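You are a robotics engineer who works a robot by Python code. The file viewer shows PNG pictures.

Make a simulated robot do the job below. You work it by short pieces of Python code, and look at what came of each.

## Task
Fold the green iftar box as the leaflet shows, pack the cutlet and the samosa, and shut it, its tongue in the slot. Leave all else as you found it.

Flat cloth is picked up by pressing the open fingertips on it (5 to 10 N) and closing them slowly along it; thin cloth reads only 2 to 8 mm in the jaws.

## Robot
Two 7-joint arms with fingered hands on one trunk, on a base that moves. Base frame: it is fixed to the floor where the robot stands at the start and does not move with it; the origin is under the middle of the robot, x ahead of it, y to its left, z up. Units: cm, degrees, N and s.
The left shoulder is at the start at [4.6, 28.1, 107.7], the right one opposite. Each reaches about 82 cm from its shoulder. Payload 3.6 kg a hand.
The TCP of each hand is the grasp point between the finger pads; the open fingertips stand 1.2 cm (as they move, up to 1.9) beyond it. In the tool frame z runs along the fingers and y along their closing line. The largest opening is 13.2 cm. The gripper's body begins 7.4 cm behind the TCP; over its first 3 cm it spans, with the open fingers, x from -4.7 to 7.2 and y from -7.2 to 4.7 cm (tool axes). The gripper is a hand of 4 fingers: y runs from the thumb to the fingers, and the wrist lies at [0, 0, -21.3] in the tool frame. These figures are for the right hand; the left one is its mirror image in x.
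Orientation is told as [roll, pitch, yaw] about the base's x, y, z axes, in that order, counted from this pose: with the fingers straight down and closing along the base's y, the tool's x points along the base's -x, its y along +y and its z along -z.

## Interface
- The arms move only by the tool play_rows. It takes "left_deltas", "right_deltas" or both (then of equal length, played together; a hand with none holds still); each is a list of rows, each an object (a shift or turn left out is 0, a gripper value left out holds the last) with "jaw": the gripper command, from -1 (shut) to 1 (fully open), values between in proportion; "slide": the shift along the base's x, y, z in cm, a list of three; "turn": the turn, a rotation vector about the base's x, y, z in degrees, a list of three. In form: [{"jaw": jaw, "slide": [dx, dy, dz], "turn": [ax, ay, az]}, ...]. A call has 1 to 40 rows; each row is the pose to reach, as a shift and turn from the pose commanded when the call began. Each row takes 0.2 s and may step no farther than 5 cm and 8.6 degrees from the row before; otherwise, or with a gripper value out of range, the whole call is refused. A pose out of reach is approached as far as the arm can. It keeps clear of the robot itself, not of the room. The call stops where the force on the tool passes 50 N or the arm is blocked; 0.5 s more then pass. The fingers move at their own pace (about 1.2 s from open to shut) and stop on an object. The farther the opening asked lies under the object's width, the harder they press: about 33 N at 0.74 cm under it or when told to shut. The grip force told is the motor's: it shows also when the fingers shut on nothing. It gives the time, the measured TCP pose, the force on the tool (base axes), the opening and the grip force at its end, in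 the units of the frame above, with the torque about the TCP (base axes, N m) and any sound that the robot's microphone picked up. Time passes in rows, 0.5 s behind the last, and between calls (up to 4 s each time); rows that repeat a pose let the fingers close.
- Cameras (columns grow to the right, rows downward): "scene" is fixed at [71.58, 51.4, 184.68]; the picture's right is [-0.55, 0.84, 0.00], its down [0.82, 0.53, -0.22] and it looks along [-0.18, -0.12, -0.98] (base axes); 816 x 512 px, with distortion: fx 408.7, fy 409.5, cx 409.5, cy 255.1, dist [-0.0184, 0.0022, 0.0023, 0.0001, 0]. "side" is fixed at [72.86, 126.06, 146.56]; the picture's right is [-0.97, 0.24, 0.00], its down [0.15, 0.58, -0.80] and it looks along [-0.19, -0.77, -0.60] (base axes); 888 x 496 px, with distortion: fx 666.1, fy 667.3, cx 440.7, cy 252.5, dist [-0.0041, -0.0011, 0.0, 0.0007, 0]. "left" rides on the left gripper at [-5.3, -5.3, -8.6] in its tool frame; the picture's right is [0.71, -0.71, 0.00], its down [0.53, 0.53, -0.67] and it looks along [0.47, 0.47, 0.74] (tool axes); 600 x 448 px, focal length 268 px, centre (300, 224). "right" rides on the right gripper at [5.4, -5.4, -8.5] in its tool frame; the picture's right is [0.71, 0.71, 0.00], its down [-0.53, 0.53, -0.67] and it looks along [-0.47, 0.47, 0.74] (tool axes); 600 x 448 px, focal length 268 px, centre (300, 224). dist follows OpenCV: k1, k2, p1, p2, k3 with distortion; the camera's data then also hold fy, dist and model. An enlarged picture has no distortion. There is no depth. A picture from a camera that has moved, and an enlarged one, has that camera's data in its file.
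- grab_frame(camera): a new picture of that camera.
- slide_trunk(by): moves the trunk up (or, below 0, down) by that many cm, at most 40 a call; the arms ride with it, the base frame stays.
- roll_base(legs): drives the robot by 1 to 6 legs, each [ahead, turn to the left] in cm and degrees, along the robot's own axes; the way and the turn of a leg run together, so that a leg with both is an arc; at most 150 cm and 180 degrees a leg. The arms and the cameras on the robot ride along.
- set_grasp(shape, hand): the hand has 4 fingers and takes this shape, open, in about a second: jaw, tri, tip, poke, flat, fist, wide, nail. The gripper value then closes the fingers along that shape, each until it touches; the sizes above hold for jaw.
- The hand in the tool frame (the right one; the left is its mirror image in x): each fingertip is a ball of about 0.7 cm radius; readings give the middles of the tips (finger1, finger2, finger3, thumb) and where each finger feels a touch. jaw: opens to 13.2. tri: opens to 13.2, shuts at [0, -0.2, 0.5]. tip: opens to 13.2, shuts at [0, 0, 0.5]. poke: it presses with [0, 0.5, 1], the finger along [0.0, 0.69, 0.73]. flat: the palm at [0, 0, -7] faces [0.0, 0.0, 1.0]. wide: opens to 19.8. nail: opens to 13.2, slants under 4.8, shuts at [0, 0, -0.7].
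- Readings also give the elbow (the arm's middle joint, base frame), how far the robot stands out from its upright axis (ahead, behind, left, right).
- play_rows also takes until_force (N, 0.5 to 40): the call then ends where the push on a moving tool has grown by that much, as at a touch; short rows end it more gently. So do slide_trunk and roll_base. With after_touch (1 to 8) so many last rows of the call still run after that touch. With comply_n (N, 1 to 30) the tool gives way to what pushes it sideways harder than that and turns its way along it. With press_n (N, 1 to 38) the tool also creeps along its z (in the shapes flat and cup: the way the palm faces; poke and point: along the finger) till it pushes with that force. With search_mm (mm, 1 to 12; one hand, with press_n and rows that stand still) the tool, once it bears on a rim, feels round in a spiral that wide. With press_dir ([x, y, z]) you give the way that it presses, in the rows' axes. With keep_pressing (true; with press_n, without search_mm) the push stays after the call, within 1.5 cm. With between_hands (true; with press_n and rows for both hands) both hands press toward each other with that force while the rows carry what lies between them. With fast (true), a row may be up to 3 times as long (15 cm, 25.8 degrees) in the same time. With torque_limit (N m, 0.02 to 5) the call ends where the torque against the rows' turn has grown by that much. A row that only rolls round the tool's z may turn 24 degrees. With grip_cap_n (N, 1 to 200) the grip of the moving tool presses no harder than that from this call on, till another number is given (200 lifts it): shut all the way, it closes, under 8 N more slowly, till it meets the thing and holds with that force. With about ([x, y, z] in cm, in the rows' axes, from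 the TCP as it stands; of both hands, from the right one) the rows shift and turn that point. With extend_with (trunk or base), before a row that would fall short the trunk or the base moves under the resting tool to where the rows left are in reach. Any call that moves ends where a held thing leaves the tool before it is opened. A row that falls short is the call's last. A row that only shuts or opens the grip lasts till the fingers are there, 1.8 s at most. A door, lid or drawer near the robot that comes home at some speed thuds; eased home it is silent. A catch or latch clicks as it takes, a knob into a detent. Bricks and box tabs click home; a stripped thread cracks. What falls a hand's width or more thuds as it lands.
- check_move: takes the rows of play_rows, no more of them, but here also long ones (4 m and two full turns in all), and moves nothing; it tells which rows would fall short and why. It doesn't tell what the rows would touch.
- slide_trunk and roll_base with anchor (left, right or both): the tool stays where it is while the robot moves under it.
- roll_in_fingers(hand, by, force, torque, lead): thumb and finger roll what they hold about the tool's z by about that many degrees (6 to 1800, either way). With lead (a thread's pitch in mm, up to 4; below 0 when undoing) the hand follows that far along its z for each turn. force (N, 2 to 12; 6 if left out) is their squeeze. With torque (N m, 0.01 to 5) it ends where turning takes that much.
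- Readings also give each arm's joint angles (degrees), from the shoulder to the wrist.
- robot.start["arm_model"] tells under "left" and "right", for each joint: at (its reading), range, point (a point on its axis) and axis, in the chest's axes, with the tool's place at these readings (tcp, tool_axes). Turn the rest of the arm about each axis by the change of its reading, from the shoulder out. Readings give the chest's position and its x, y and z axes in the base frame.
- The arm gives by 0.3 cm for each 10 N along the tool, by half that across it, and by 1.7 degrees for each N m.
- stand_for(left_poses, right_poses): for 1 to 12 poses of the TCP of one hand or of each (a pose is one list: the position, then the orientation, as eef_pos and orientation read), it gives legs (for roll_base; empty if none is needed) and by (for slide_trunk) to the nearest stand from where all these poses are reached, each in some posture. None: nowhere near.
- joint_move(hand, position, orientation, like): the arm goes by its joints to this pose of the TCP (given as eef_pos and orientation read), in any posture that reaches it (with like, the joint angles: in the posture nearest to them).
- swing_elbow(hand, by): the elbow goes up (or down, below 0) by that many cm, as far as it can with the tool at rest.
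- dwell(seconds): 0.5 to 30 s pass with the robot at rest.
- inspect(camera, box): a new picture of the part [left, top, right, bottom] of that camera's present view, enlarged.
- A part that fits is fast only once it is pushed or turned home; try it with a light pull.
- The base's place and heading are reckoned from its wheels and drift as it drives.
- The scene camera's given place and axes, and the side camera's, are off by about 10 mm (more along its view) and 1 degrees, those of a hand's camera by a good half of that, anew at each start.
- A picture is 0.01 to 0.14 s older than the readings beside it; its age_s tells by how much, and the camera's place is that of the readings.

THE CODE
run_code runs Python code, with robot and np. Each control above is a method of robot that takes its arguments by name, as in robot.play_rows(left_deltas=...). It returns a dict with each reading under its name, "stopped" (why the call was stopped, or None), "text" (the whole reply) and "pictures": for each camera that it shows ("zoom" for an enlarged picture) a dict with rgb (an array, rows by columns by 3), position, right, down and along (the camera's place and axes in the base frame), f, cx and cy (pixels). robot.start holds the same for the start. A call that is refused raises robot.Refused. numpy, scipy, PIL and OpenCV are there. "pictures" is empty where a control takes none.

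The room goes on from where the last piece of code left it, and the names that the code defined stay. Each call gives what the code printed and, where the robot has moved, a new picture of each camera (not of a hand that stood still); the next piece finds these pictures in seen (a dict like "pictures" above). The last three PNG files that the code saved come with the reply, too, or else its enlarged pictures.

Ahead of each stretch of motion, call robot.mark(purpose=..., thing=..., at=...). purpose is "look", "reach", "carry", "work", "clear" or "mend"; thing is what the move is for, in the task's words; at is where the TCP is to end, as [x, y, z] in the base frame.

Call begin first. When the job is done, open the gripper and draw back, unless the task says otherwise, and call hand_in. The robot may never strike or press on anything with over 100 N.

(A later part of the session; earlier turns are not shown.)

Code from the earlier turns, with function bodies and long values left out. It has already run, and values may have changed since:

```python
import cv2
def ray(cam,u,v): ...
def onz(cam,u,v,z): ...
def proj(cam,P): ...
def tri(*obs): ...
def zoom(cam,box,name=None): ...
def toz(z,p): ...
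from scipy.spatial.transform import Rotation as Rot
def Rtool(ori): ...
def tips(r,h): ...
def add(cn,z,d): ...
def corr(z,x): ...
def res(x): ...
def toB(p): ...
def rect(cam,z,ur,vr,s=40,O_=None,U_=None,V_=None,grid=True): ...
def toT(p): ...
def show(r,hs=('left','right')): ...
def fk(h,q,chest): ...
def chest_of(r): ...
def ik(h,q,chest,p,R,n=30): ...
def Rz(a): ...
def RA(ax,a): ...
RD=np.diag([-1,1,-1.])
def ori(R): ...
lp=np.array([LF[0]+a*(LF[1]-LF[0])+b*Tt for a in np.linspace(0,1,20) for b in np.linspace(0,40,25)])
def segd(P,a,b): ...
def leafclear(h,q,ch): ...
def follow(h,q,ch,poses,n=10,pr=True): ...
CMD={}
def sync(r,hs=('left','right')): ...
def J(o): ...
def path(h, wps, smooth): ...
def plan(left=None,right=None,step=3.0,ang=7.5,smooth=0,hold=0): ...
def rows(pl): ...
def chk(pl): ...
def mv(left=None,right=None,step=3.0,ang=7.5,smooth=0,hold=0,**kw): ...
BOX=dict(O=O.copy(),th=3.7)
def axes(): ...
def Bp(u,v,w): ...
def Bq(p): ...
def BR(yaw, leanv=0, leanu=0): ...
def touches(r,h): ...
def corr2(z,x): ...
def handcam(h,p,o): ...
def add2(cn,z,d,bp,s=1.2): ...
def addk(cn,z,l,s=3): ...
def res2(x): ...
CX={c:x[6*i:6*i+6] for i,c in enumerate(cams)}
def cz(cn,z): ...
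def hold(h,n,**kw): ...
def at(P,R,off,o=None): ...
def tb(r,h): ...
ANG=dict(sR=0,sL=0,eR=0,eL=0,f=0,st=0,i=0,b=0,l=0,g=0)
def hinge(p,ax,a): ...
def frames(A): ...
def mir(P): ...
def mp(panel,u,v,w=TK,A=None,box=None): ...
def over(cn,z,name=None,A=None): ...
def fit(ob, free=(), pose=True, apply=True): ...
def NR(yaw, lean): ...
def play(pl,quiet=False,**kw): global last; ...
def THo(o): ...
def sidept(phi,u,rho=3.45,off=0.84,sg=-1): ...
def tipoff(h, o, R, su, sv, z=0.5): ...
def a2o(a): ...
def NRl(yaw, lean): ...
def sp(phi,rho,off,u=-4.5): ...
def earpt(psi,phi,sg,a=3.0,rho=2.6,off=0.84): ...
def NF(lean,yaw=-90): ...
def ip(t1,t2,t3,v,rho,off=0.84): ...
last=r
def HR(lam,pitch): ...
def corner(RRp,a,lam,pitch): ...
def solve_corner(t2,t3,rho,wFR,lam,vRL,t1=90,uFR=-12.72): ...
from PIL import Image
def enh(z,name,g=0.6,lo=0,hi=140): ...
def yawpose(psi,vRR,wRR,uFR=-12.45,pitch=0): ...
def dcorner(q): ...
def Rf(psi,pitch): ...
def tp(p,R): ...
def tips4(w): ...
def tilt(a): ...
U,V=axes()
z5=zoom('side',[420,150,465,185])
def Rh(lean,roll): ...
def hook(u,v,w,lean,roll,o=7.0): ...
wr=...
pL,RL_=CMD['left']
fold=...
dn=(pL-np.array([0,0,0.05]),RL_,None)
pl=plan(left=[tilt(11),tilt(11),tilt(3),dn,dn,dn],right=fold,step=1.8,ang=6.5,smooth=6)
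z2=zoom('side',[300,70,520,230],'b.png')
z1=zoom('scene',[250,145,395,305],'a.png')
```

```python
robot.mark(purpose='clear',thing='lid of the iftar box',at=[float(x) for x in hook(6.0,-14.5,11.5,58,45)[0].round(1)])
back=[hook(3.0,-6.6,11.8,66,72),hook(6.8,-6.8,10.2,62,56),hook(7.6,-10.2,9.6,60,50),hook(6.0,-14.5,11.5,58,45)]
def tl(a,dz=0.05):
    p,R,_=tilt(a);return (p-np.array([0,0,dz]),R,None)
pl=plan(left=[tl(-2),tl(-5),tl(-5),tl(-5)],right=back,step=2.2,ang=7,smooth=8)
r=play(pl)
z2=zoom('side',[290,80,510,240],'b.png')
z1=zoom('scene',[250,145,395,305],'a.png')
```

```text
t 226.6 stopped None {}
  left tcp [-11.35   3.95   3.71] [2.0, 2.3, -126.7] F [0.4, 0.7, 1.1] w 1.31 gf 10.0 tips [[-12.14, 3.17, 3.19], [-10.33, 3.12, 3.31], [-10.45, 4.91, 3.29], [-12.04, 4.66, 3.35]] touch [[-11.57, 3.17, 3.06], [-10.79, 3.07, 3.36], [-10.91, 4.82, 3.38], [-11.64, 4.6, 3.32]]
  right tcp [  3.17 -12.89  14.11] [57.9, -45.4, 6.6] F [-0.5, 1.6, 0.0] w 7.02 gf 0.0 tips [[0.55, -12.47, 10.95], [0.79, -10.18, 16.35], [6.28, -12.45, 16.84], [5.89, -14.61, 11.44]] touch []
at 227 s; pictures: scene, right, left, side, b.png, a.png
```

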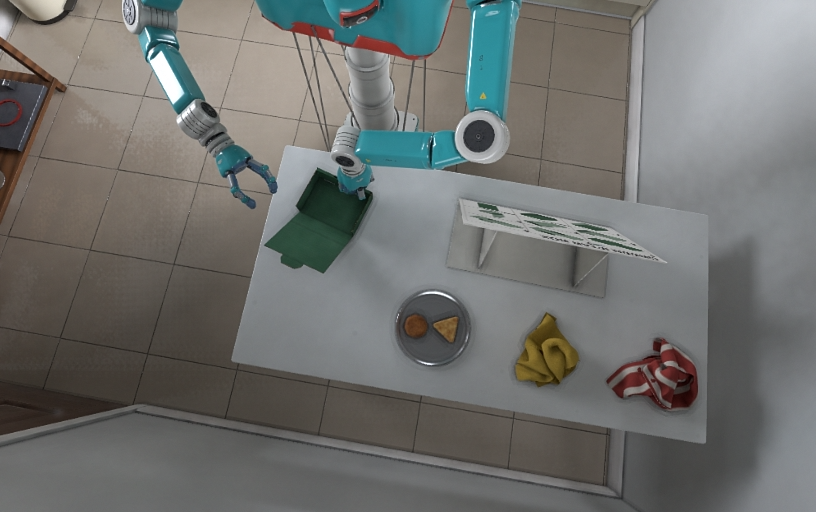

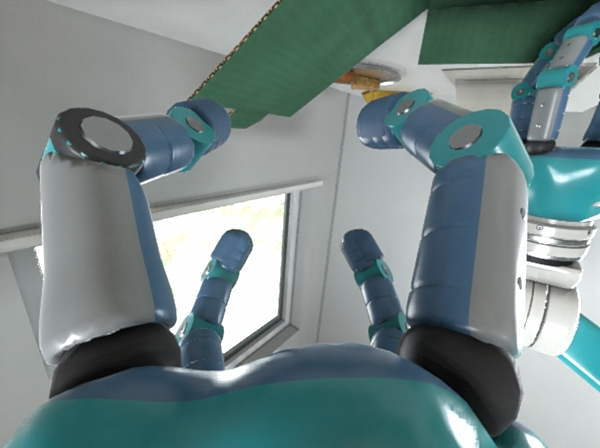

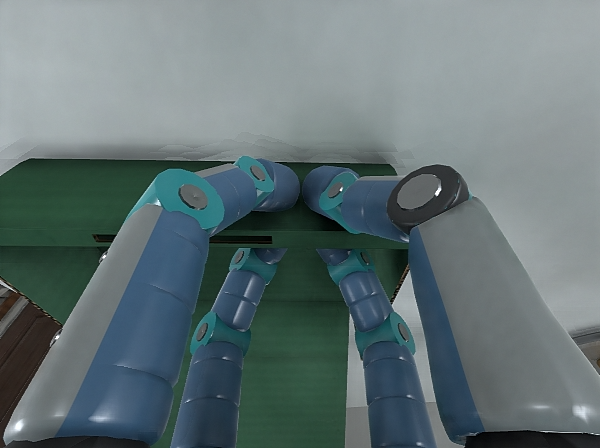

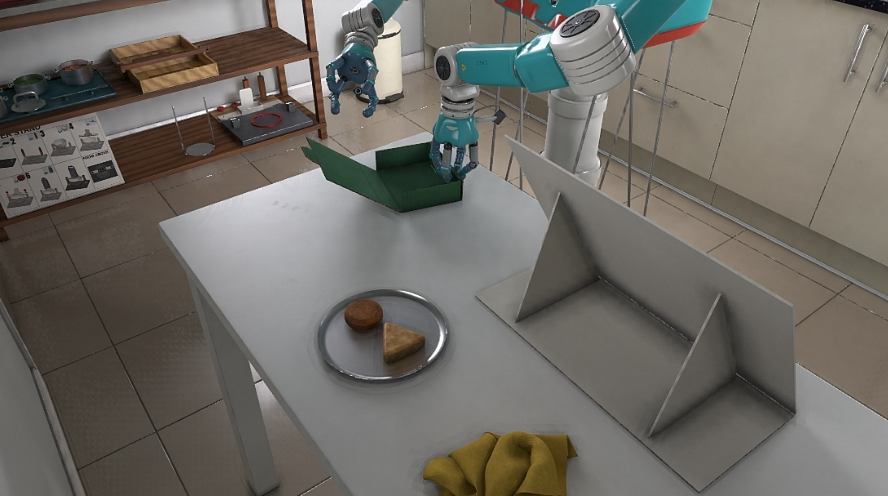

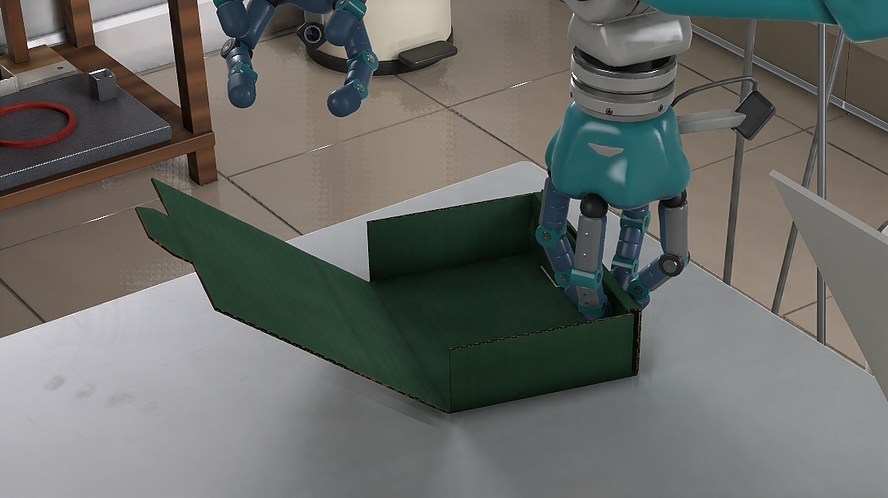

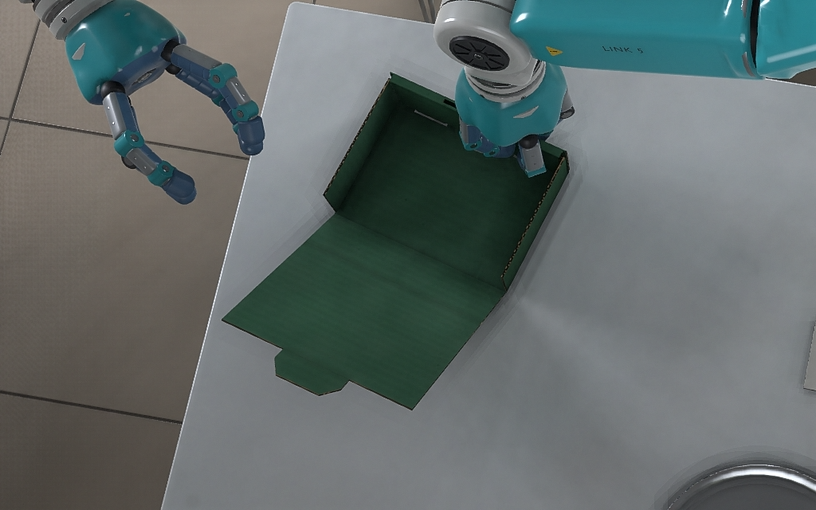

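```python
p0,R0=CMD['left'];robot.mark(purpose='clear',thing='front wall of the iftar box',at=[float(x) for x in Bp(-11.4,4,9).round(1)])
dz=np.array([0,0,0.12])
r=play({'left':[(p0-dz,R0,J(1.7)),(p0-dz,R0,J(2.6)),(p0,R0,J(3.6))]})
z5=zoom('side',[405,135,475,205]);enh(z5,'a.png',0.8,0,110)
z6=zoom('scene',[295,160,385,240]);enh(z6,'b.png',0.8,0,130)
z9=zoom('scene',[385,280,480,375],'c.png')
```

```text
t 228.1 stopped None {}
  left tcp [-11.38   4.     3.69] [1.9, 2.3, -126.6] F [0.4, -0.4, -0.5] w 3.59 gf 0.0 tips [[-12.99, 2.22, 3.06], [-9.52, 2.37, 3.24], [-9.61, 5.73, 3.23], [-13.11, 5.68, 3.17]] touch []
at 228 s; pictures: scene, left, side, a.png, b.png, c.png
```

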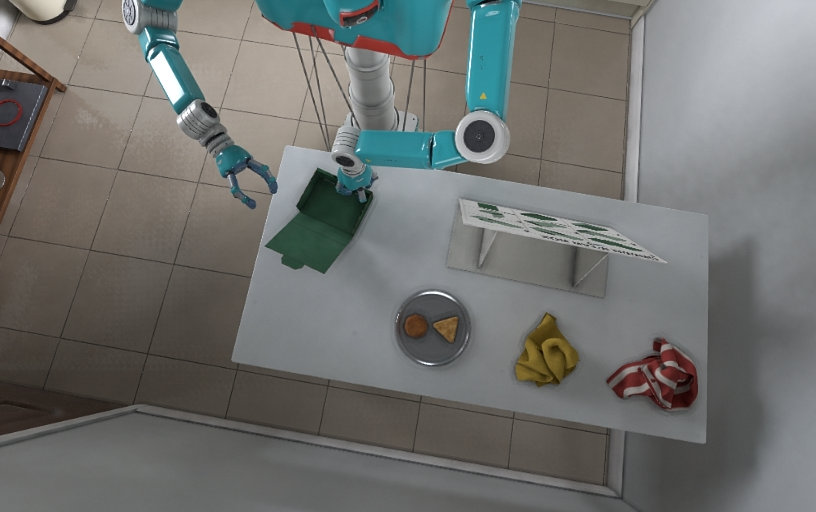

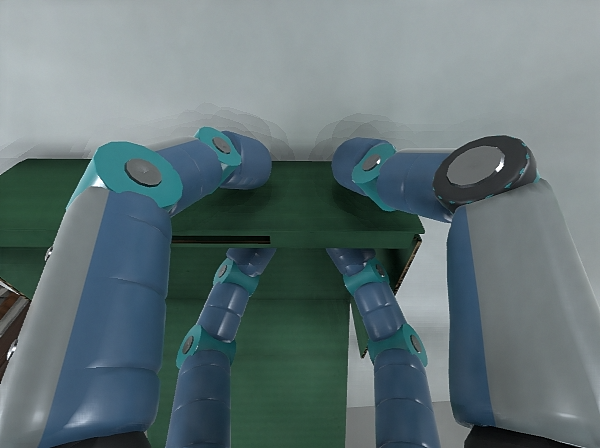

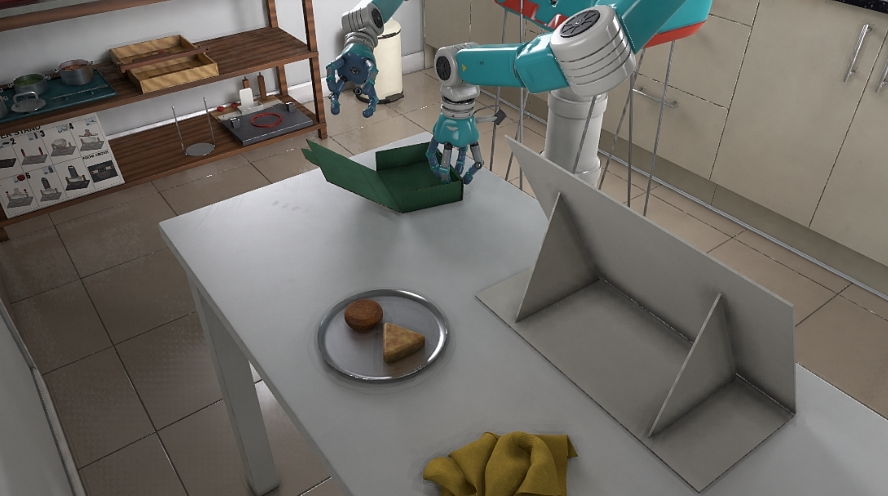

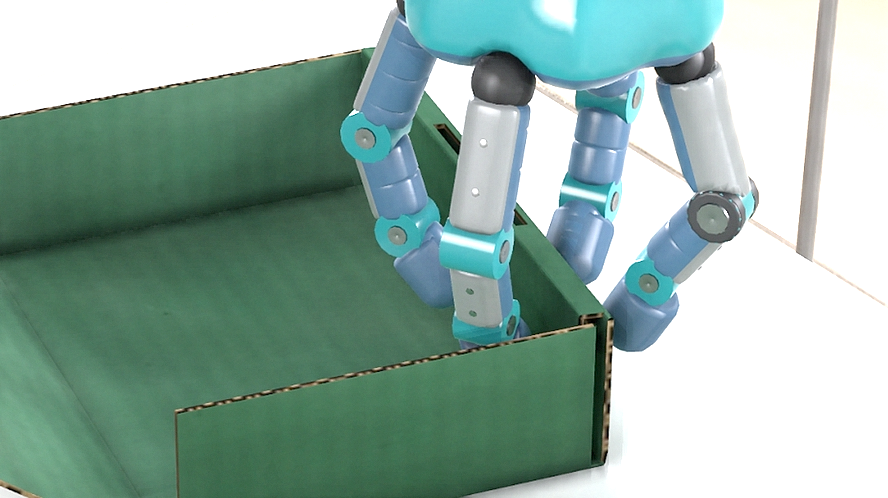

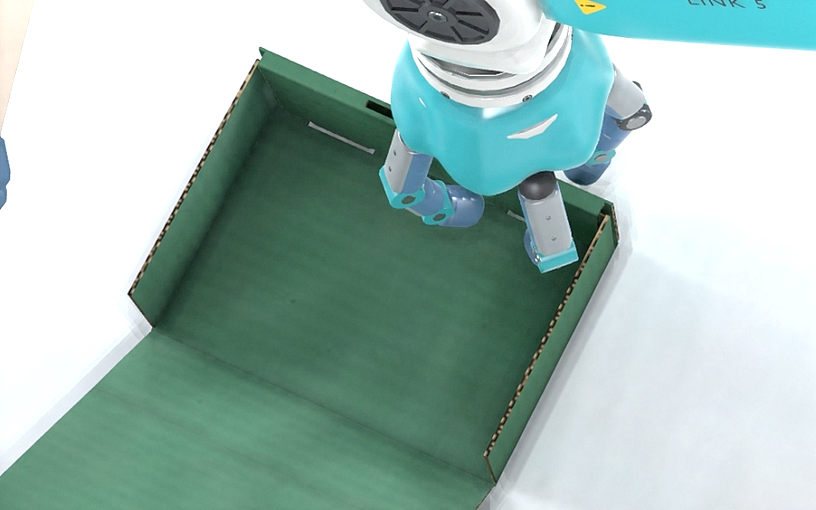

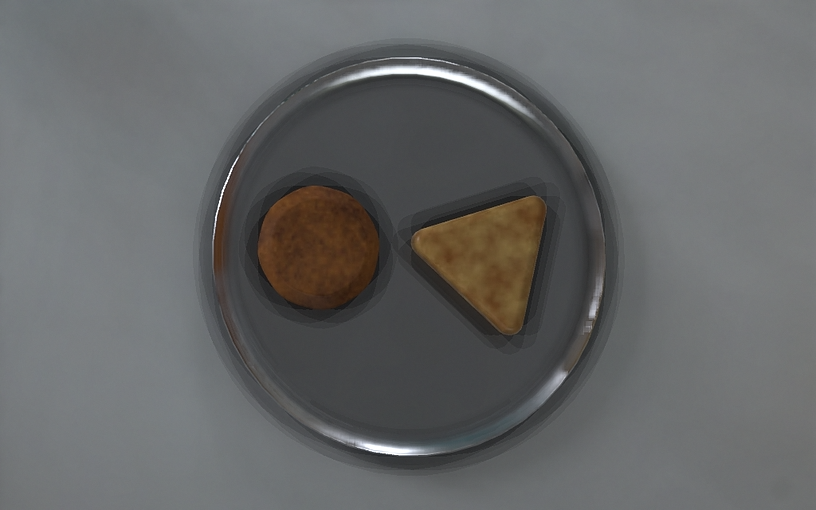

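```python
z6=zoom('scene',[312,168,344,192]);enh(z6,'a.png',0.8,0,120)
z5=zoom('side',[415,140,445,172]);enh(z5,'b.png',0.8,0,100)
z8=zoom('side',[450,170,475,205]);enh(z8,'c.png',0.8,0,130)
```

```text
at 228 s; pictures: a.png, b.png, c.png
```

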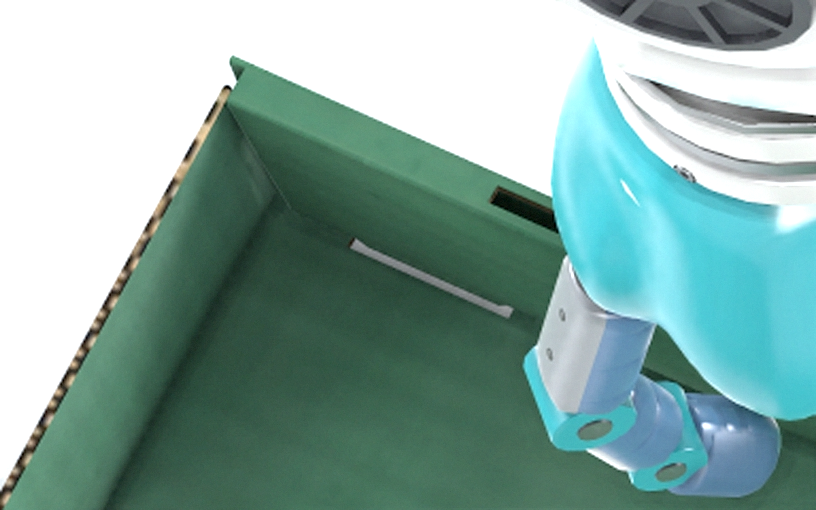

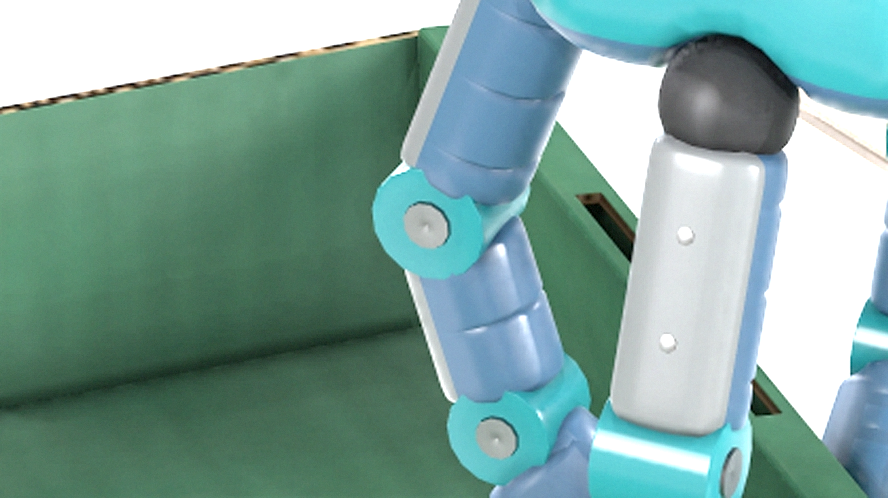

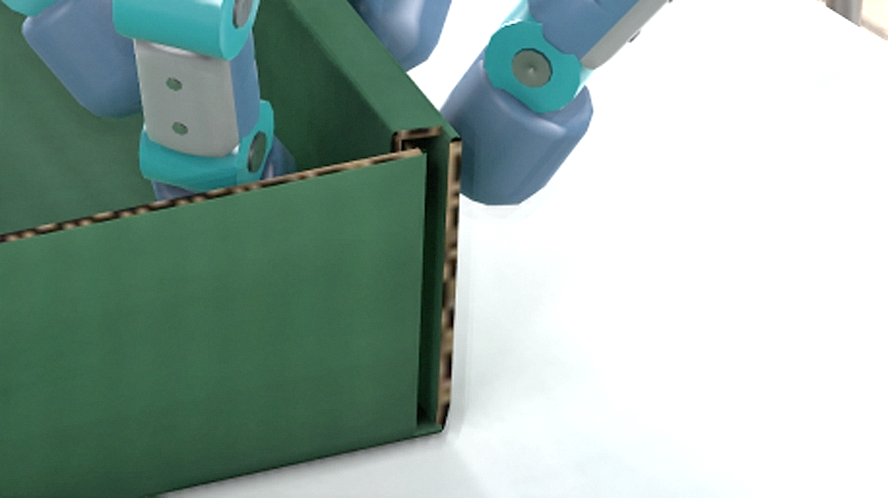

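```python
z9=zoom('scene',[392,295,472,355],'a.png')
z10=zoom('side',[325,285,445,380],'b.png')
```

```text
at 228 s; pictures: a.png, b.png
```

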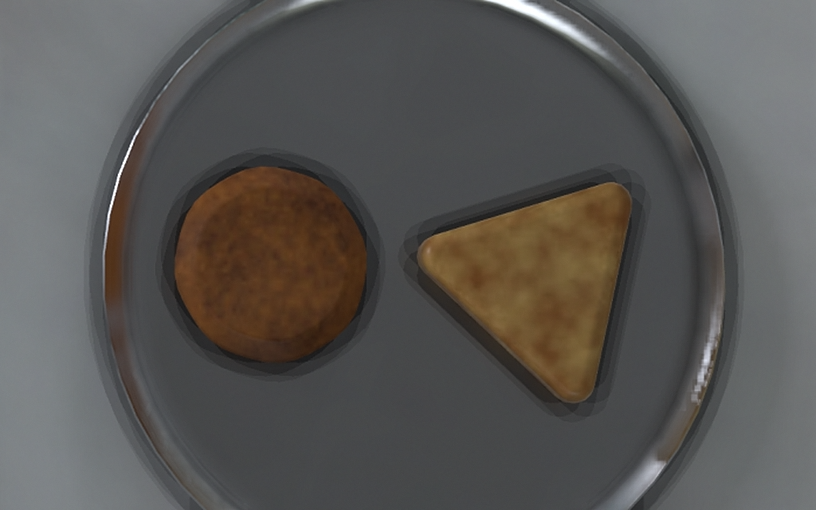

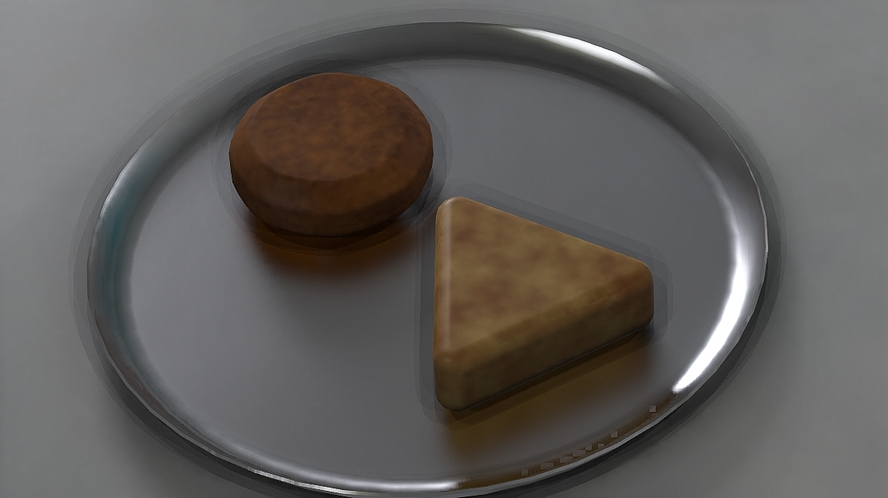

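```python
a=cz('scene',z9);b=cz('side',z10)
CUT,e=tri((a,271,264),(b,331.5,155));print('cutlet mid',CUT.round(2),e)
print('cut top',tri((a,269,261),(b,331,126)))
print('diam',np.linalg.norm(onz(a,175,264,CUT[2])-onz(a,367,264,CUT[2])),np.linalg.norm(onz(a,271,167,CUT[2])-onz(a,271,361,CUT[2])))
SAM=[]
for s,t in (((438,256),(457,208)),((612,201),(633,270)),((574,382),(455,347))):
    p,e=tri((a,)+s,(b,)+t);SAM.append(p);print(p.round(2),e)
SAM=np.array(SAM);print('sam centre',SAM.mean(0).round(2),[round(float(np.linalg.norm(SAM[i]-SAM[i-1])),2) for i in range(3)])
for z in (78.0,78.2,78.4): print(z,proj(b,np.array([SAM[2][0],SAM[2][1]+0.55,z])).round())
print('plate rim',tri((a,414,273),(b,428,256)),np.linalg.norm(onz(a,104,273,79)-onz(a,724,273,79))/2,np.linalg.norm(onz(a,127,273,78.3)-onz(a,700,273,78.3))/2)
print(last['robot x, y, heading'],last['chest position'], lp.shape, lp[:,2].max())
```

```text
cutlet mid [66.17 51.53 79.42] [0.02, 0.02]
cut top (array([66.1406355 , 51.43411833, 80.4143934 ]), [0.02, 0.02])
diam 5.70786317567513 5.68591374732581
[63.35 55.57 80.42] [0.02, 0.02]
[59.25 59.09 80.43] [0.01, 0.01]
[64.36 60.83 80.53] [0.0, 0.0]
sam centre [62.32 58.5  80.46] [5.35, 5.41, 5.4]
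78.0 [[463. 430.]]
78.2 [[463. 425.]]
78.4 [[463. 419.]]
plate rim (array([64.11313545, 55.29634241, 78.56220914]), [0.06, 0.06]) 9.257363924559732 8.612422801736708
[11.06, 0.85, 17.4] [11.17, 0.91, 124.26] (500, 3) 104.4
at 228 s; pictures: none, as the robot has not moved
```

```python
ch0=chest_of(last);C0=np.array([11.06,0.85,0])
def chest2(d,dz=0,fwd=0):
    Q=Rz(d);h=np.radians(17.4+d)
    return (C0+Q@(ch0[0]-C0)+np.array([fwd*np.cos(h),fwd*np.sin(h),dz]),Q@ch0[1])
SC=SAM.mean(0)
def Rv(yaw,lean=0,az=210):
    d=np.array([np.cos(np.radians(az)),np.sin(np.radians(az)),0]);ax=np.cross([0,0,1],d)
    return RA(ax,lean)@Rz(yaw)@RD
print(np.allclose(Rv(BOX['th']-135),BR(-135,0,0),atol=1e-6))
def simpath(h,q,ch,poses):
    p0,R0,_,_=fk(h,q,ch);out=[]
    for p,R in poses:
        rv=Rot.from_matrix(R@R0.T).as_rotvec();mn=np.array([99.]*3);em=0
        for s in np.linspace(0,1,13)[1:]:
            q,e=ik(h,q,ch,p0+s*(p-p0),Rot.from_rotvec(rv*s).as_matrix()@R0);mn=np.minimum(mn,leafclear(h,q,ch));em=max(em,e)
        p0,R0=p,R;pts=fk(h,q,ch)[2]
        out.append((q.round(),pts[3].round(),mn,round(em,1),round(float(np.linalg.norm(pts[5]-pts[1])),1)))
    return out
for d,dz,fw in ((-25,0,0),(-32,0,0),(-32,5,0),(-32,5,3),(-40,8,0)):
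    ch=chest2(d,dz,fw);print('---',d,dz,fw,'shoulders',fk('left',last['left_joint angles'],ch)[2][1].round(1),fk('right',last['right_joint angles'],ch)[2][1].round(1))
    for o in simpath('left',last['left_joint angles'],ch,[(np.array([58,36,92.]),Rv(-110)),(np.array([66.2,51.5,79.9]),Rv(-100)),(np.array([62.3,58.5,86]),Rv(-100)),(np.array([62.3,58.5,79.9]),Rv(-100))]): print(o)
```

```text
True
--- -25 0 0 shoulders [ 18.6  28.  125.5] [ 10.1 -27.5 124.5]
(array([ 60.,  78., -79., 103.,  86., -67.,  26.]), array([ 38.,  53., 125.]), array([14.5, 14.5, 18.4]), np.float64(0.0), 42.0)
(array([ 50.,  57., -76.,  40., 100., -60., -13.]), array([ 41.,  47., 115.]), array([11.3,  7.6, 17.7]), np.float64(0.0), 58.4)
(array([ 48.,  73., -74.,  53., 103., -63., -16.]), array([ 37.,  53., 120.]), array([11.8,  7.8, 20. ]), np.float64(0.0), 56.3)
(array([ 45.,  63., -74.,  39., 104., -59., -23.]), array([ 38.,  50., 115.]), array([12.1,  6.9, 20. ]), np.float64(0.0), 58.5)
--- -32 0 0 shoulders [ 21.8  26.9 125.5] [  6.6 -27.1 124.5]
(array([ 56.,  89., -81., 110.,  86., -61.,  29.]), array([ 39.,  53., 127.]), array([16.3, 16.2, 18.4]), np.float64(0.0), 39.2)
(array([ 43.,  71., -79.,  54., 105., -54.,  -9.]), array([ 42.,  49., 118.]), array([13.3,  9.6, 17.7]), np.float64(0.0), 56.2)
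(array([ 40.,  85., -76.,  62., 110., -56., -15.]), array([ 38.,  54., 123.]), array([13.8,  9.9, 20. ]), np.float64(0.0), 54.4)
(array([ 36.,  75., -76.,  51., 112., -52., -20.]), array([ 40.,  52., 118.]), array([14.,  9., 20.]), np.float64(0.0), 56.7)
--- -32 5 0 shoulders [ 21.8  26.9 130.5] [  6.6 -27.1 129.5]
(array([ 52.,  84., -83., 105.,  82., -56.,  30.]), array([ 40.,  52., 130.]), array([19.7, 17.7, 18.4]), np.float64(0.0), 41.1)
(array([ 40.,  61., -77.,  39., 107., -53., -16.]), array([ 43.,  46., 118.]), array([13.9, 10.1, 17.7]), np.float64(0.0), 58.5)
(array([ 36.,  77., -74.,  53., 110., -53., -19.]), array([ 39.,  52., 124.]), array([14.4, 10.3, 20. ]), np.float64(0.0), 56.2)
(array([ 34.,  65., -73.,  35., 112., -52., -28.]), array([ 41.,  49., 118.]), array([14. ,  8.9, 20. ]), np.float64(0.0), 58.9)
--- -32 5 3 shoulders [ 24.7  26.2 130.5] [  9.5 -27.9 129.5]
(array([ 50.,  88., -84., 111.,  79., -54.,  33.]), array([ 42.,  52., 131.]), array([20.3, 18.2, 18.4]), np.float64(0.0), 38.7)
(array([ 38.,  68., -80.,  51., 106., -48., -11.]), array([ 44.,  48., 120.]), array([15.5, 11.6, 17.7]), np.float64(0.0), 56.6)
(array([ 33.,  82., -77.,  61., 112., -49., -17.]), array([ 40.,  53., 125.]), array([16. , 11.8, 20. ]), np.float64(0.0), 54.6)
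(array([ 30.,  71., -76.,  47., 114., -47., -24.]), array([ 42.,  51., 120.]), array([15.6, 10.5, 20. ]), np.float64(0.0), 57.4)
--- -40 8 0 shoulders [ 25.3  25.2 133.5] [  2.8 -26.2 132.5]
(array([ 44.,  92., -87., 109.,  79., -45.,  34.]), array([ 44.,  51., 134.]), array([24.1, 19.4, 18.4]), np.float64(0.0), 39.8)
(array([ 30.,  67., -77.,  42., 116., -45., -18.]), array([ 46.,  46., 121.]), array([16.5, 12.4, 17.7]), np.float64(0.0), 58.1)
(array([ 22.,  82., -73.,  55., 121., -45., -23.]), array([ 42.,  51., 127.]), array([17. , 12.6, 20. ]), np.float64(0.0), 56.0)
(array([ 21.,  68., -71.,  35., 123., -46., -33.]), array([ 43.,  48., 120.]), array([15.6, 10.6, 20. ]), np.float64(0.0), 59.0)
at 228 s; pictures: none, as the robot has not moved
```

```python
p0,R0=CMD['left'];q=Bq(p0)
tgt=Bp(-8.0,6.5,11.5)
robot.mark(purpose='reach',thing='cutlet',at=[66.2,51.5,79.9])
r=mv(left=[(Bp(q[0],q[1],7.0),R0,3.8),(tgt,Rv(-112),7.4)],step=2.5,smooth=6)
r=robot.roll_base(legs=[[0,-37]],anchor='left');last=r;sync(r,('left','right'))
print(r['text'])
```

```text
t 229.4 stopped None {}
  left tcp [-8.1   6.41 11.37] [0.0, -0.3, -112.0] F [0.1, -0.6, -0.6] w 7.31 gf 0.0 tips [[-10.17, 2.61, 10.85], [-4.31, 4.31, 10.83], [-6.01, 10.22, 10.85], [-11.94, 8.49, 10.92]] touch []
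clock: 235.6
left_eef_pos: [46.59, 22.46, 89.3]
left_orientation: [-0.1, -0.1, -111.1]
left_wrist_force: [-1.0, -0.8, 0.0]
left_moment: [0.0, -0.02, 0.0]
left_width: 7.36
left_gripper_force: 0.0
left_shape: jaw
left_fingertips: [[-4.33, 0.0, 0.54], [-0.03, 4.33, 0.54], [4.34, 0.01, 0.5], [0.01, -4.44, 0.49]]
left_joint angles: [50.5, 73.7, -80.2, 137.5, 61.3, -72.6, 76.2]
left_elbow: [47.45, 49.74, 120.67]
right_eef_pos: [52.83, -25.91, 91.98]
right_orientation: [57.7, -45.2, -29.4]
right_wrist_force: [0.6, 0.2, 1.2]
right_moment: [-0.02, 0.01, -0.01]
right_width: 7.02
right_gripper_force: 0.0
right_shape: jaw
right_fingertips: [[4.09, -0.08, 0.54], [0.08, 4.21, 0.56], [-4.13, -0.02, 0.53], [-0.01, -4.15, 0.57]]
right_joint angles: [20.3, 47.3, -41.5, 103.3, 79.3, -21.2, -83.8]
right_elbow: [9.87, -47.44, 104.35]
trunk travel left (down, up): [-52.1, 15.5]
robot x, y, heading: [12.08, 3.37, -18.4]
stands out: [52.5, 26.0, 61.6, 56.9]
chest position: [12.23, 3.58, 124.32]
chest axes: [[0.9481, -0.318, -0.0075], [0.318, 0.9481, 0.0], [0.0072, -0.0024, 1.0]]
at 236 s; pictures: scene, right, left, side
```

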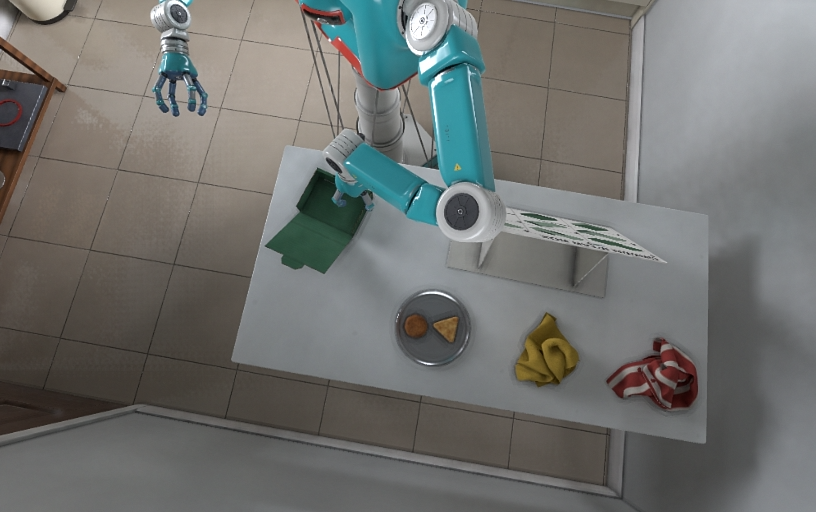

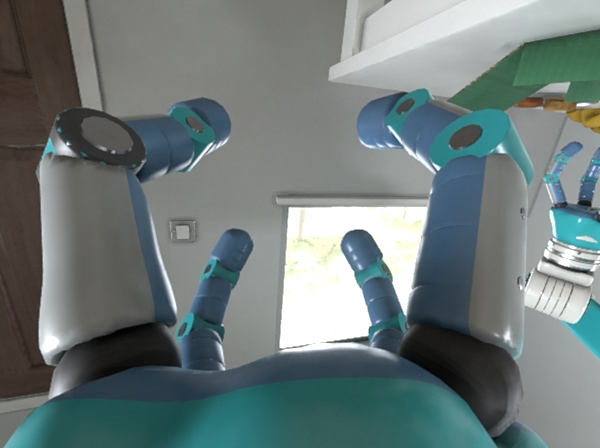

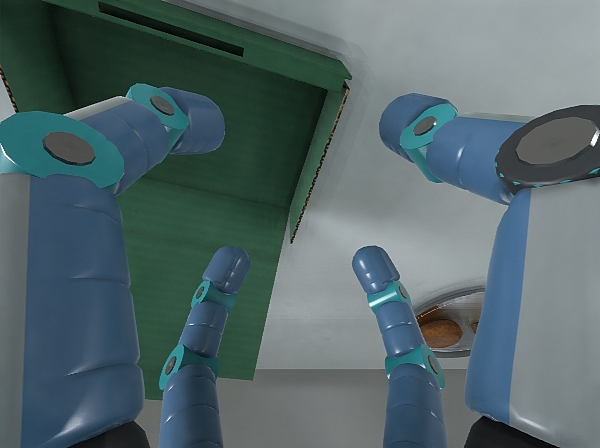

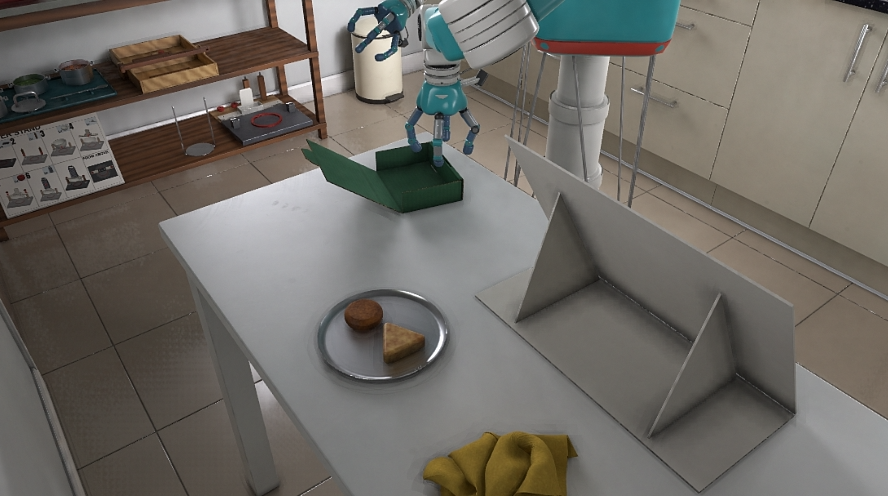

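```python
print(CX)
z2=zoom('side',[290,80,510,240],'a.png')
z1=zoom('scene',[250,145,395,305],'b.png')
zl=robot.grab_frame(camera='left')['pictures']['left']
zl1=zoom('left',[80,0,480,400]);enh(zl1,'c.png',0.8,0,200)
```

```text
{'scene': array([ 0.08891396, -0.21919283,  0.40628518, -0.33652963,  0.873098  ,
        0.69439517]), 'side': array([-0.47628157, -0.15550534,  1.29870212, -0.06457785,  0.11715173,
        0.11450272]), 'left': array([ 0.06514305,  0.07436237,  1.45581564,  0.09821453, -0.01294636,
        0.02244133]), 'right': array([ 0.258542  ,  0.86098834, -0.07034612, -0.27238996,  0.01590737,
        0.20846923])}
at 236 s; pictures: a.png, b.png, c.png
```

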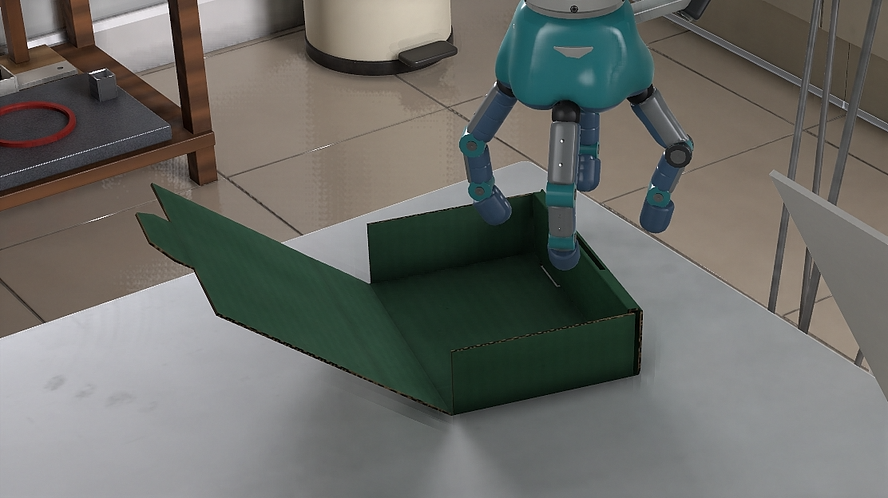

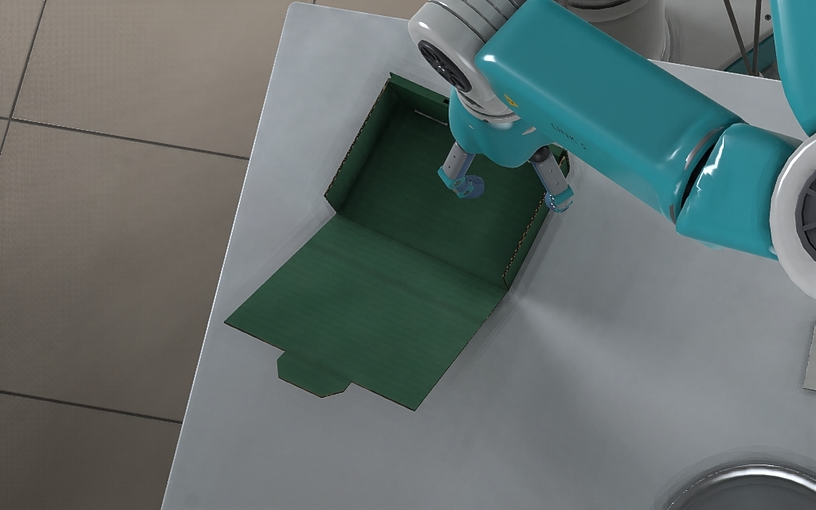

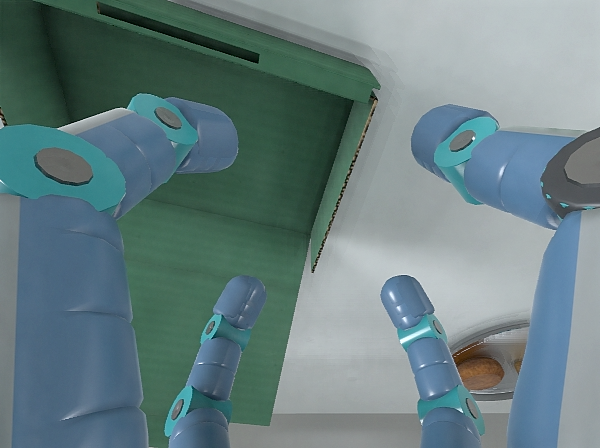

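```python
ANG.update(b=38,l=2,g=0,st=85,i=95,f=90)
fit([('scene',z1,{'lR':(225,322),'lL':(416,410),'gR':(284,351),'gL':(352,383),'sRb':(325,196),'sLb':(503,277),('f',-16.25,-8.21,0.05):(390,73)}),('side',z2,{'sLb':(452,351),'sLf':(633,314),'sRb':(368,224),'lR':(151,184),'lL':(217,315),'gL':(194,268)})],free=('sL','sR','b','l'))
U,V=axes()
def circ(cn,z,name,hs=('left',),T=None):
    im=z['rgb'].copy();c=cz(cn,z)
    for h in hs:
        for P in tips(last,h):
            if T is not None: P=T(P)
            px=proj(c,P)[0];rr=0.7*c['f']/np.linalg.norm(P-c['position'])
            cv2.circle(im,(int(round(px[0]*8)),int(round(px[1]*8))),int(rr*8),(255,255,0),1,cv2.LINE_AA,3)
    Image.fromarray(im).save(name)
za=zoom('side',[395,110,490,175]);circ('side',za,'a.png')
zb=zoom('scene',[140,60,225,125]);circ('scene',zb,'b.png',('right',))
over('left',zl1,'c.png')
```

```text
pose [55.9  16.75] 7.48 {'sL': 86.4, 'sR': 88.8, 'b': 36.9, 'l': -0.6} res [-0.05  0.01 -0.1   0.05  0.11  0.   -0.   -0.13 -0.    0.01 -0.03  0.01
 -0.    0.02 -0.05  0.05  0.08 -0.03 -0.03  0.02  0.02  0.02  0.03 -0.02
  0.03  0.07]
at 236 s; pictures: a.png, b.png, c.png
```

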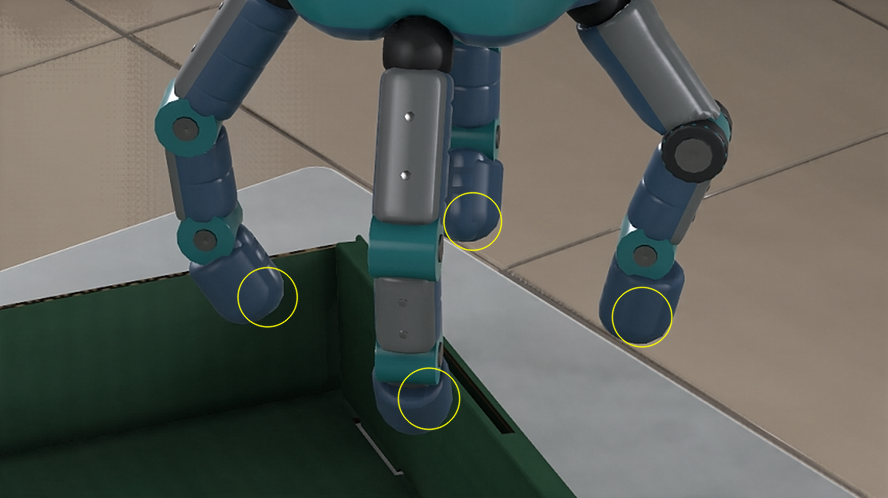

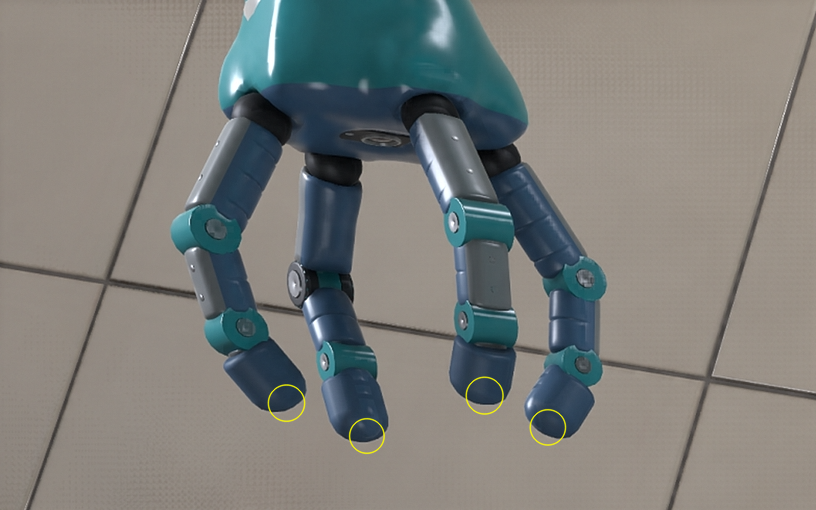

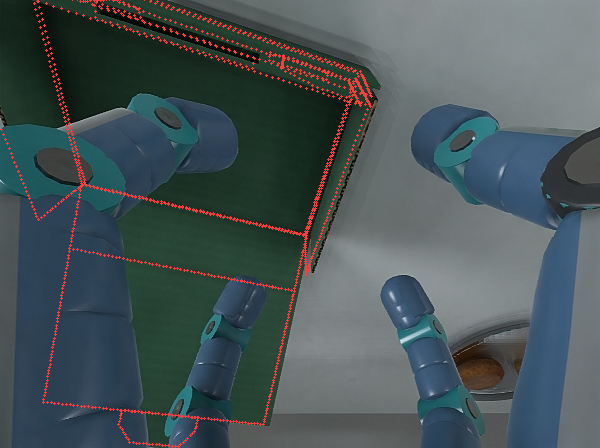

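```python
DR={'c':np.array([46.6,22.5,0]),'d':np.array([-0.2,0.28,0]),'th':0.3}
def W2R(p): return DR['c']+Rz(DR['th'])@(np.array(p,float)-DR['c'])+DR['d']
def cz(cn,z):
    w=corr2(z,CX[cn])
    if cn in('scene','side'):
        w['position']=W2R(w['position']);Q=Rz(DR['th'])
        for k in('right','down','along'): w[k]=Q@w[k]
    return w
BOX['O']=W2R(BOX['O']);BOX['th']+=DR['th'];U,V=axes()
CUTr=W2R(CUT);SAMr=np.array([W2R(p) for p in SAM]);print(CUTr.round(2))
Rc=Rv(-100)
wl=[(np.array([57,36,90.5]),Rv(-106),7.8),(np.r_[CUTr[:2]-[0.3,0.5],86.5],Rc,7.8),(np.r_[CUTr[:2],83.0],Rc,7.8)]
pl=plan(left=wl+[(np.r_[CUTr[:2],79.95],Rc,7.8)],step=4,smooth=10);chk(pl)
```

```text
[65.82 51.91 79.42]
rows 11 every row is in reach
left fingertips at the last pose, as now bent (base frame): [[65.1, 47.7, 79.4], [70.1, 51.2, 79.4], [66.6, 56.2, 79.4], [61.5, 52.7, 79.4]]
left model q [ 39.  79. -81.  68. 104. -48.   1.] elb [ 44.  53. 120.] leaf [15.8 12.1 16.9] err 0.01
at 236 s; pictures: scene, side
```

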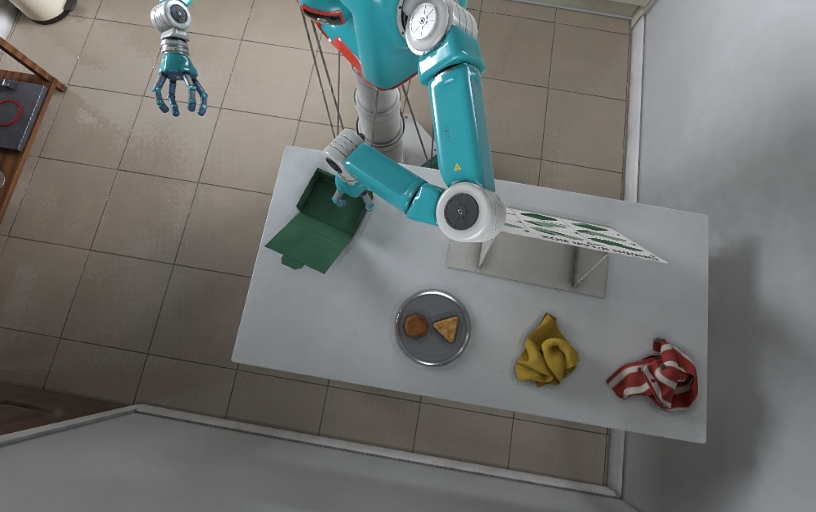

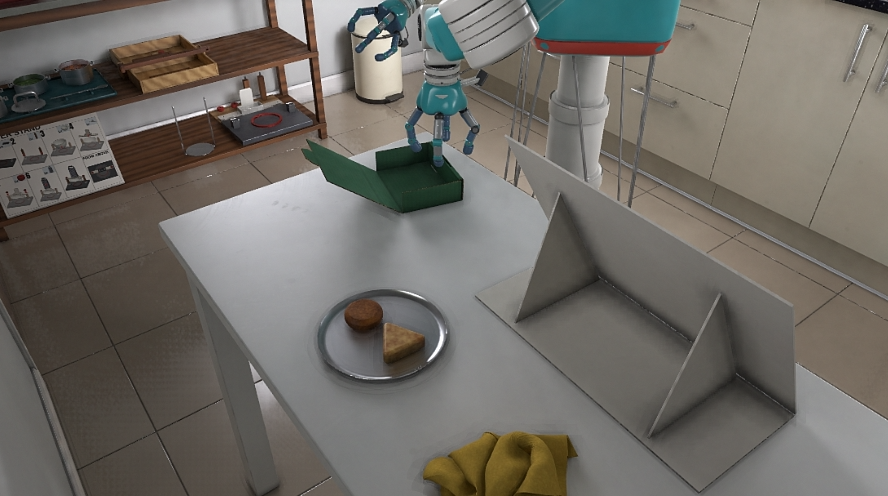

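```python
robot.mark(purpose='reach',thing='cutlet',at=[float(CUTr[0].round(1)),float(CUTr[1].round(1)),79.95])
r=mv(left=wl,step=4,smooth=10)
print(r['left_eef_pos'],r['left_elbow'],leafclear('left',r['left_joint angles'],chest_of(r)))
za=zoom('side',[310,235,450,365]);circ('side',za,'a.png')
zl=robot.grab_frame(camera='left')['pictures']['left'];im=zl['rgb'].copy();c=cz('left',zl)
for t in np.linspace(0,6.28,40):
    px=proj(c,CUTr+[2.85*np.cos(t),2.85*np.sin(t),0.2])[0];cv2.circle(im,(int(px[0]),int(px[1])),1,(0,255,255),-1)
for P in SAMr:
    px=proj(c,P)[0];cv2.circle(im,(int(px[0]),int(px[1])),3,(0,255,255),-1)
Image.fromarray(im).save('b.png')
```

```text
t 238.0 stopped None {}
  left tcp [14.7  33.22  4.96] [-0.1, 0.1, -100.2] F [-0.2, 0.9, 0.5] w 7.68 gf 0.2 tips [[13.39, 28.96, 4.41], [18.96, 31.83, 4.43], [16.1, 37.59, 4.43], [10.39, 34.56, 4.42]] touch []
[65.79, 51.99, 82.93] [43.17, 53.87, 122.21] [18.0, 13.8, 21.3]
at 238 s; pictures: scene, left, side, a.png, b.png
```

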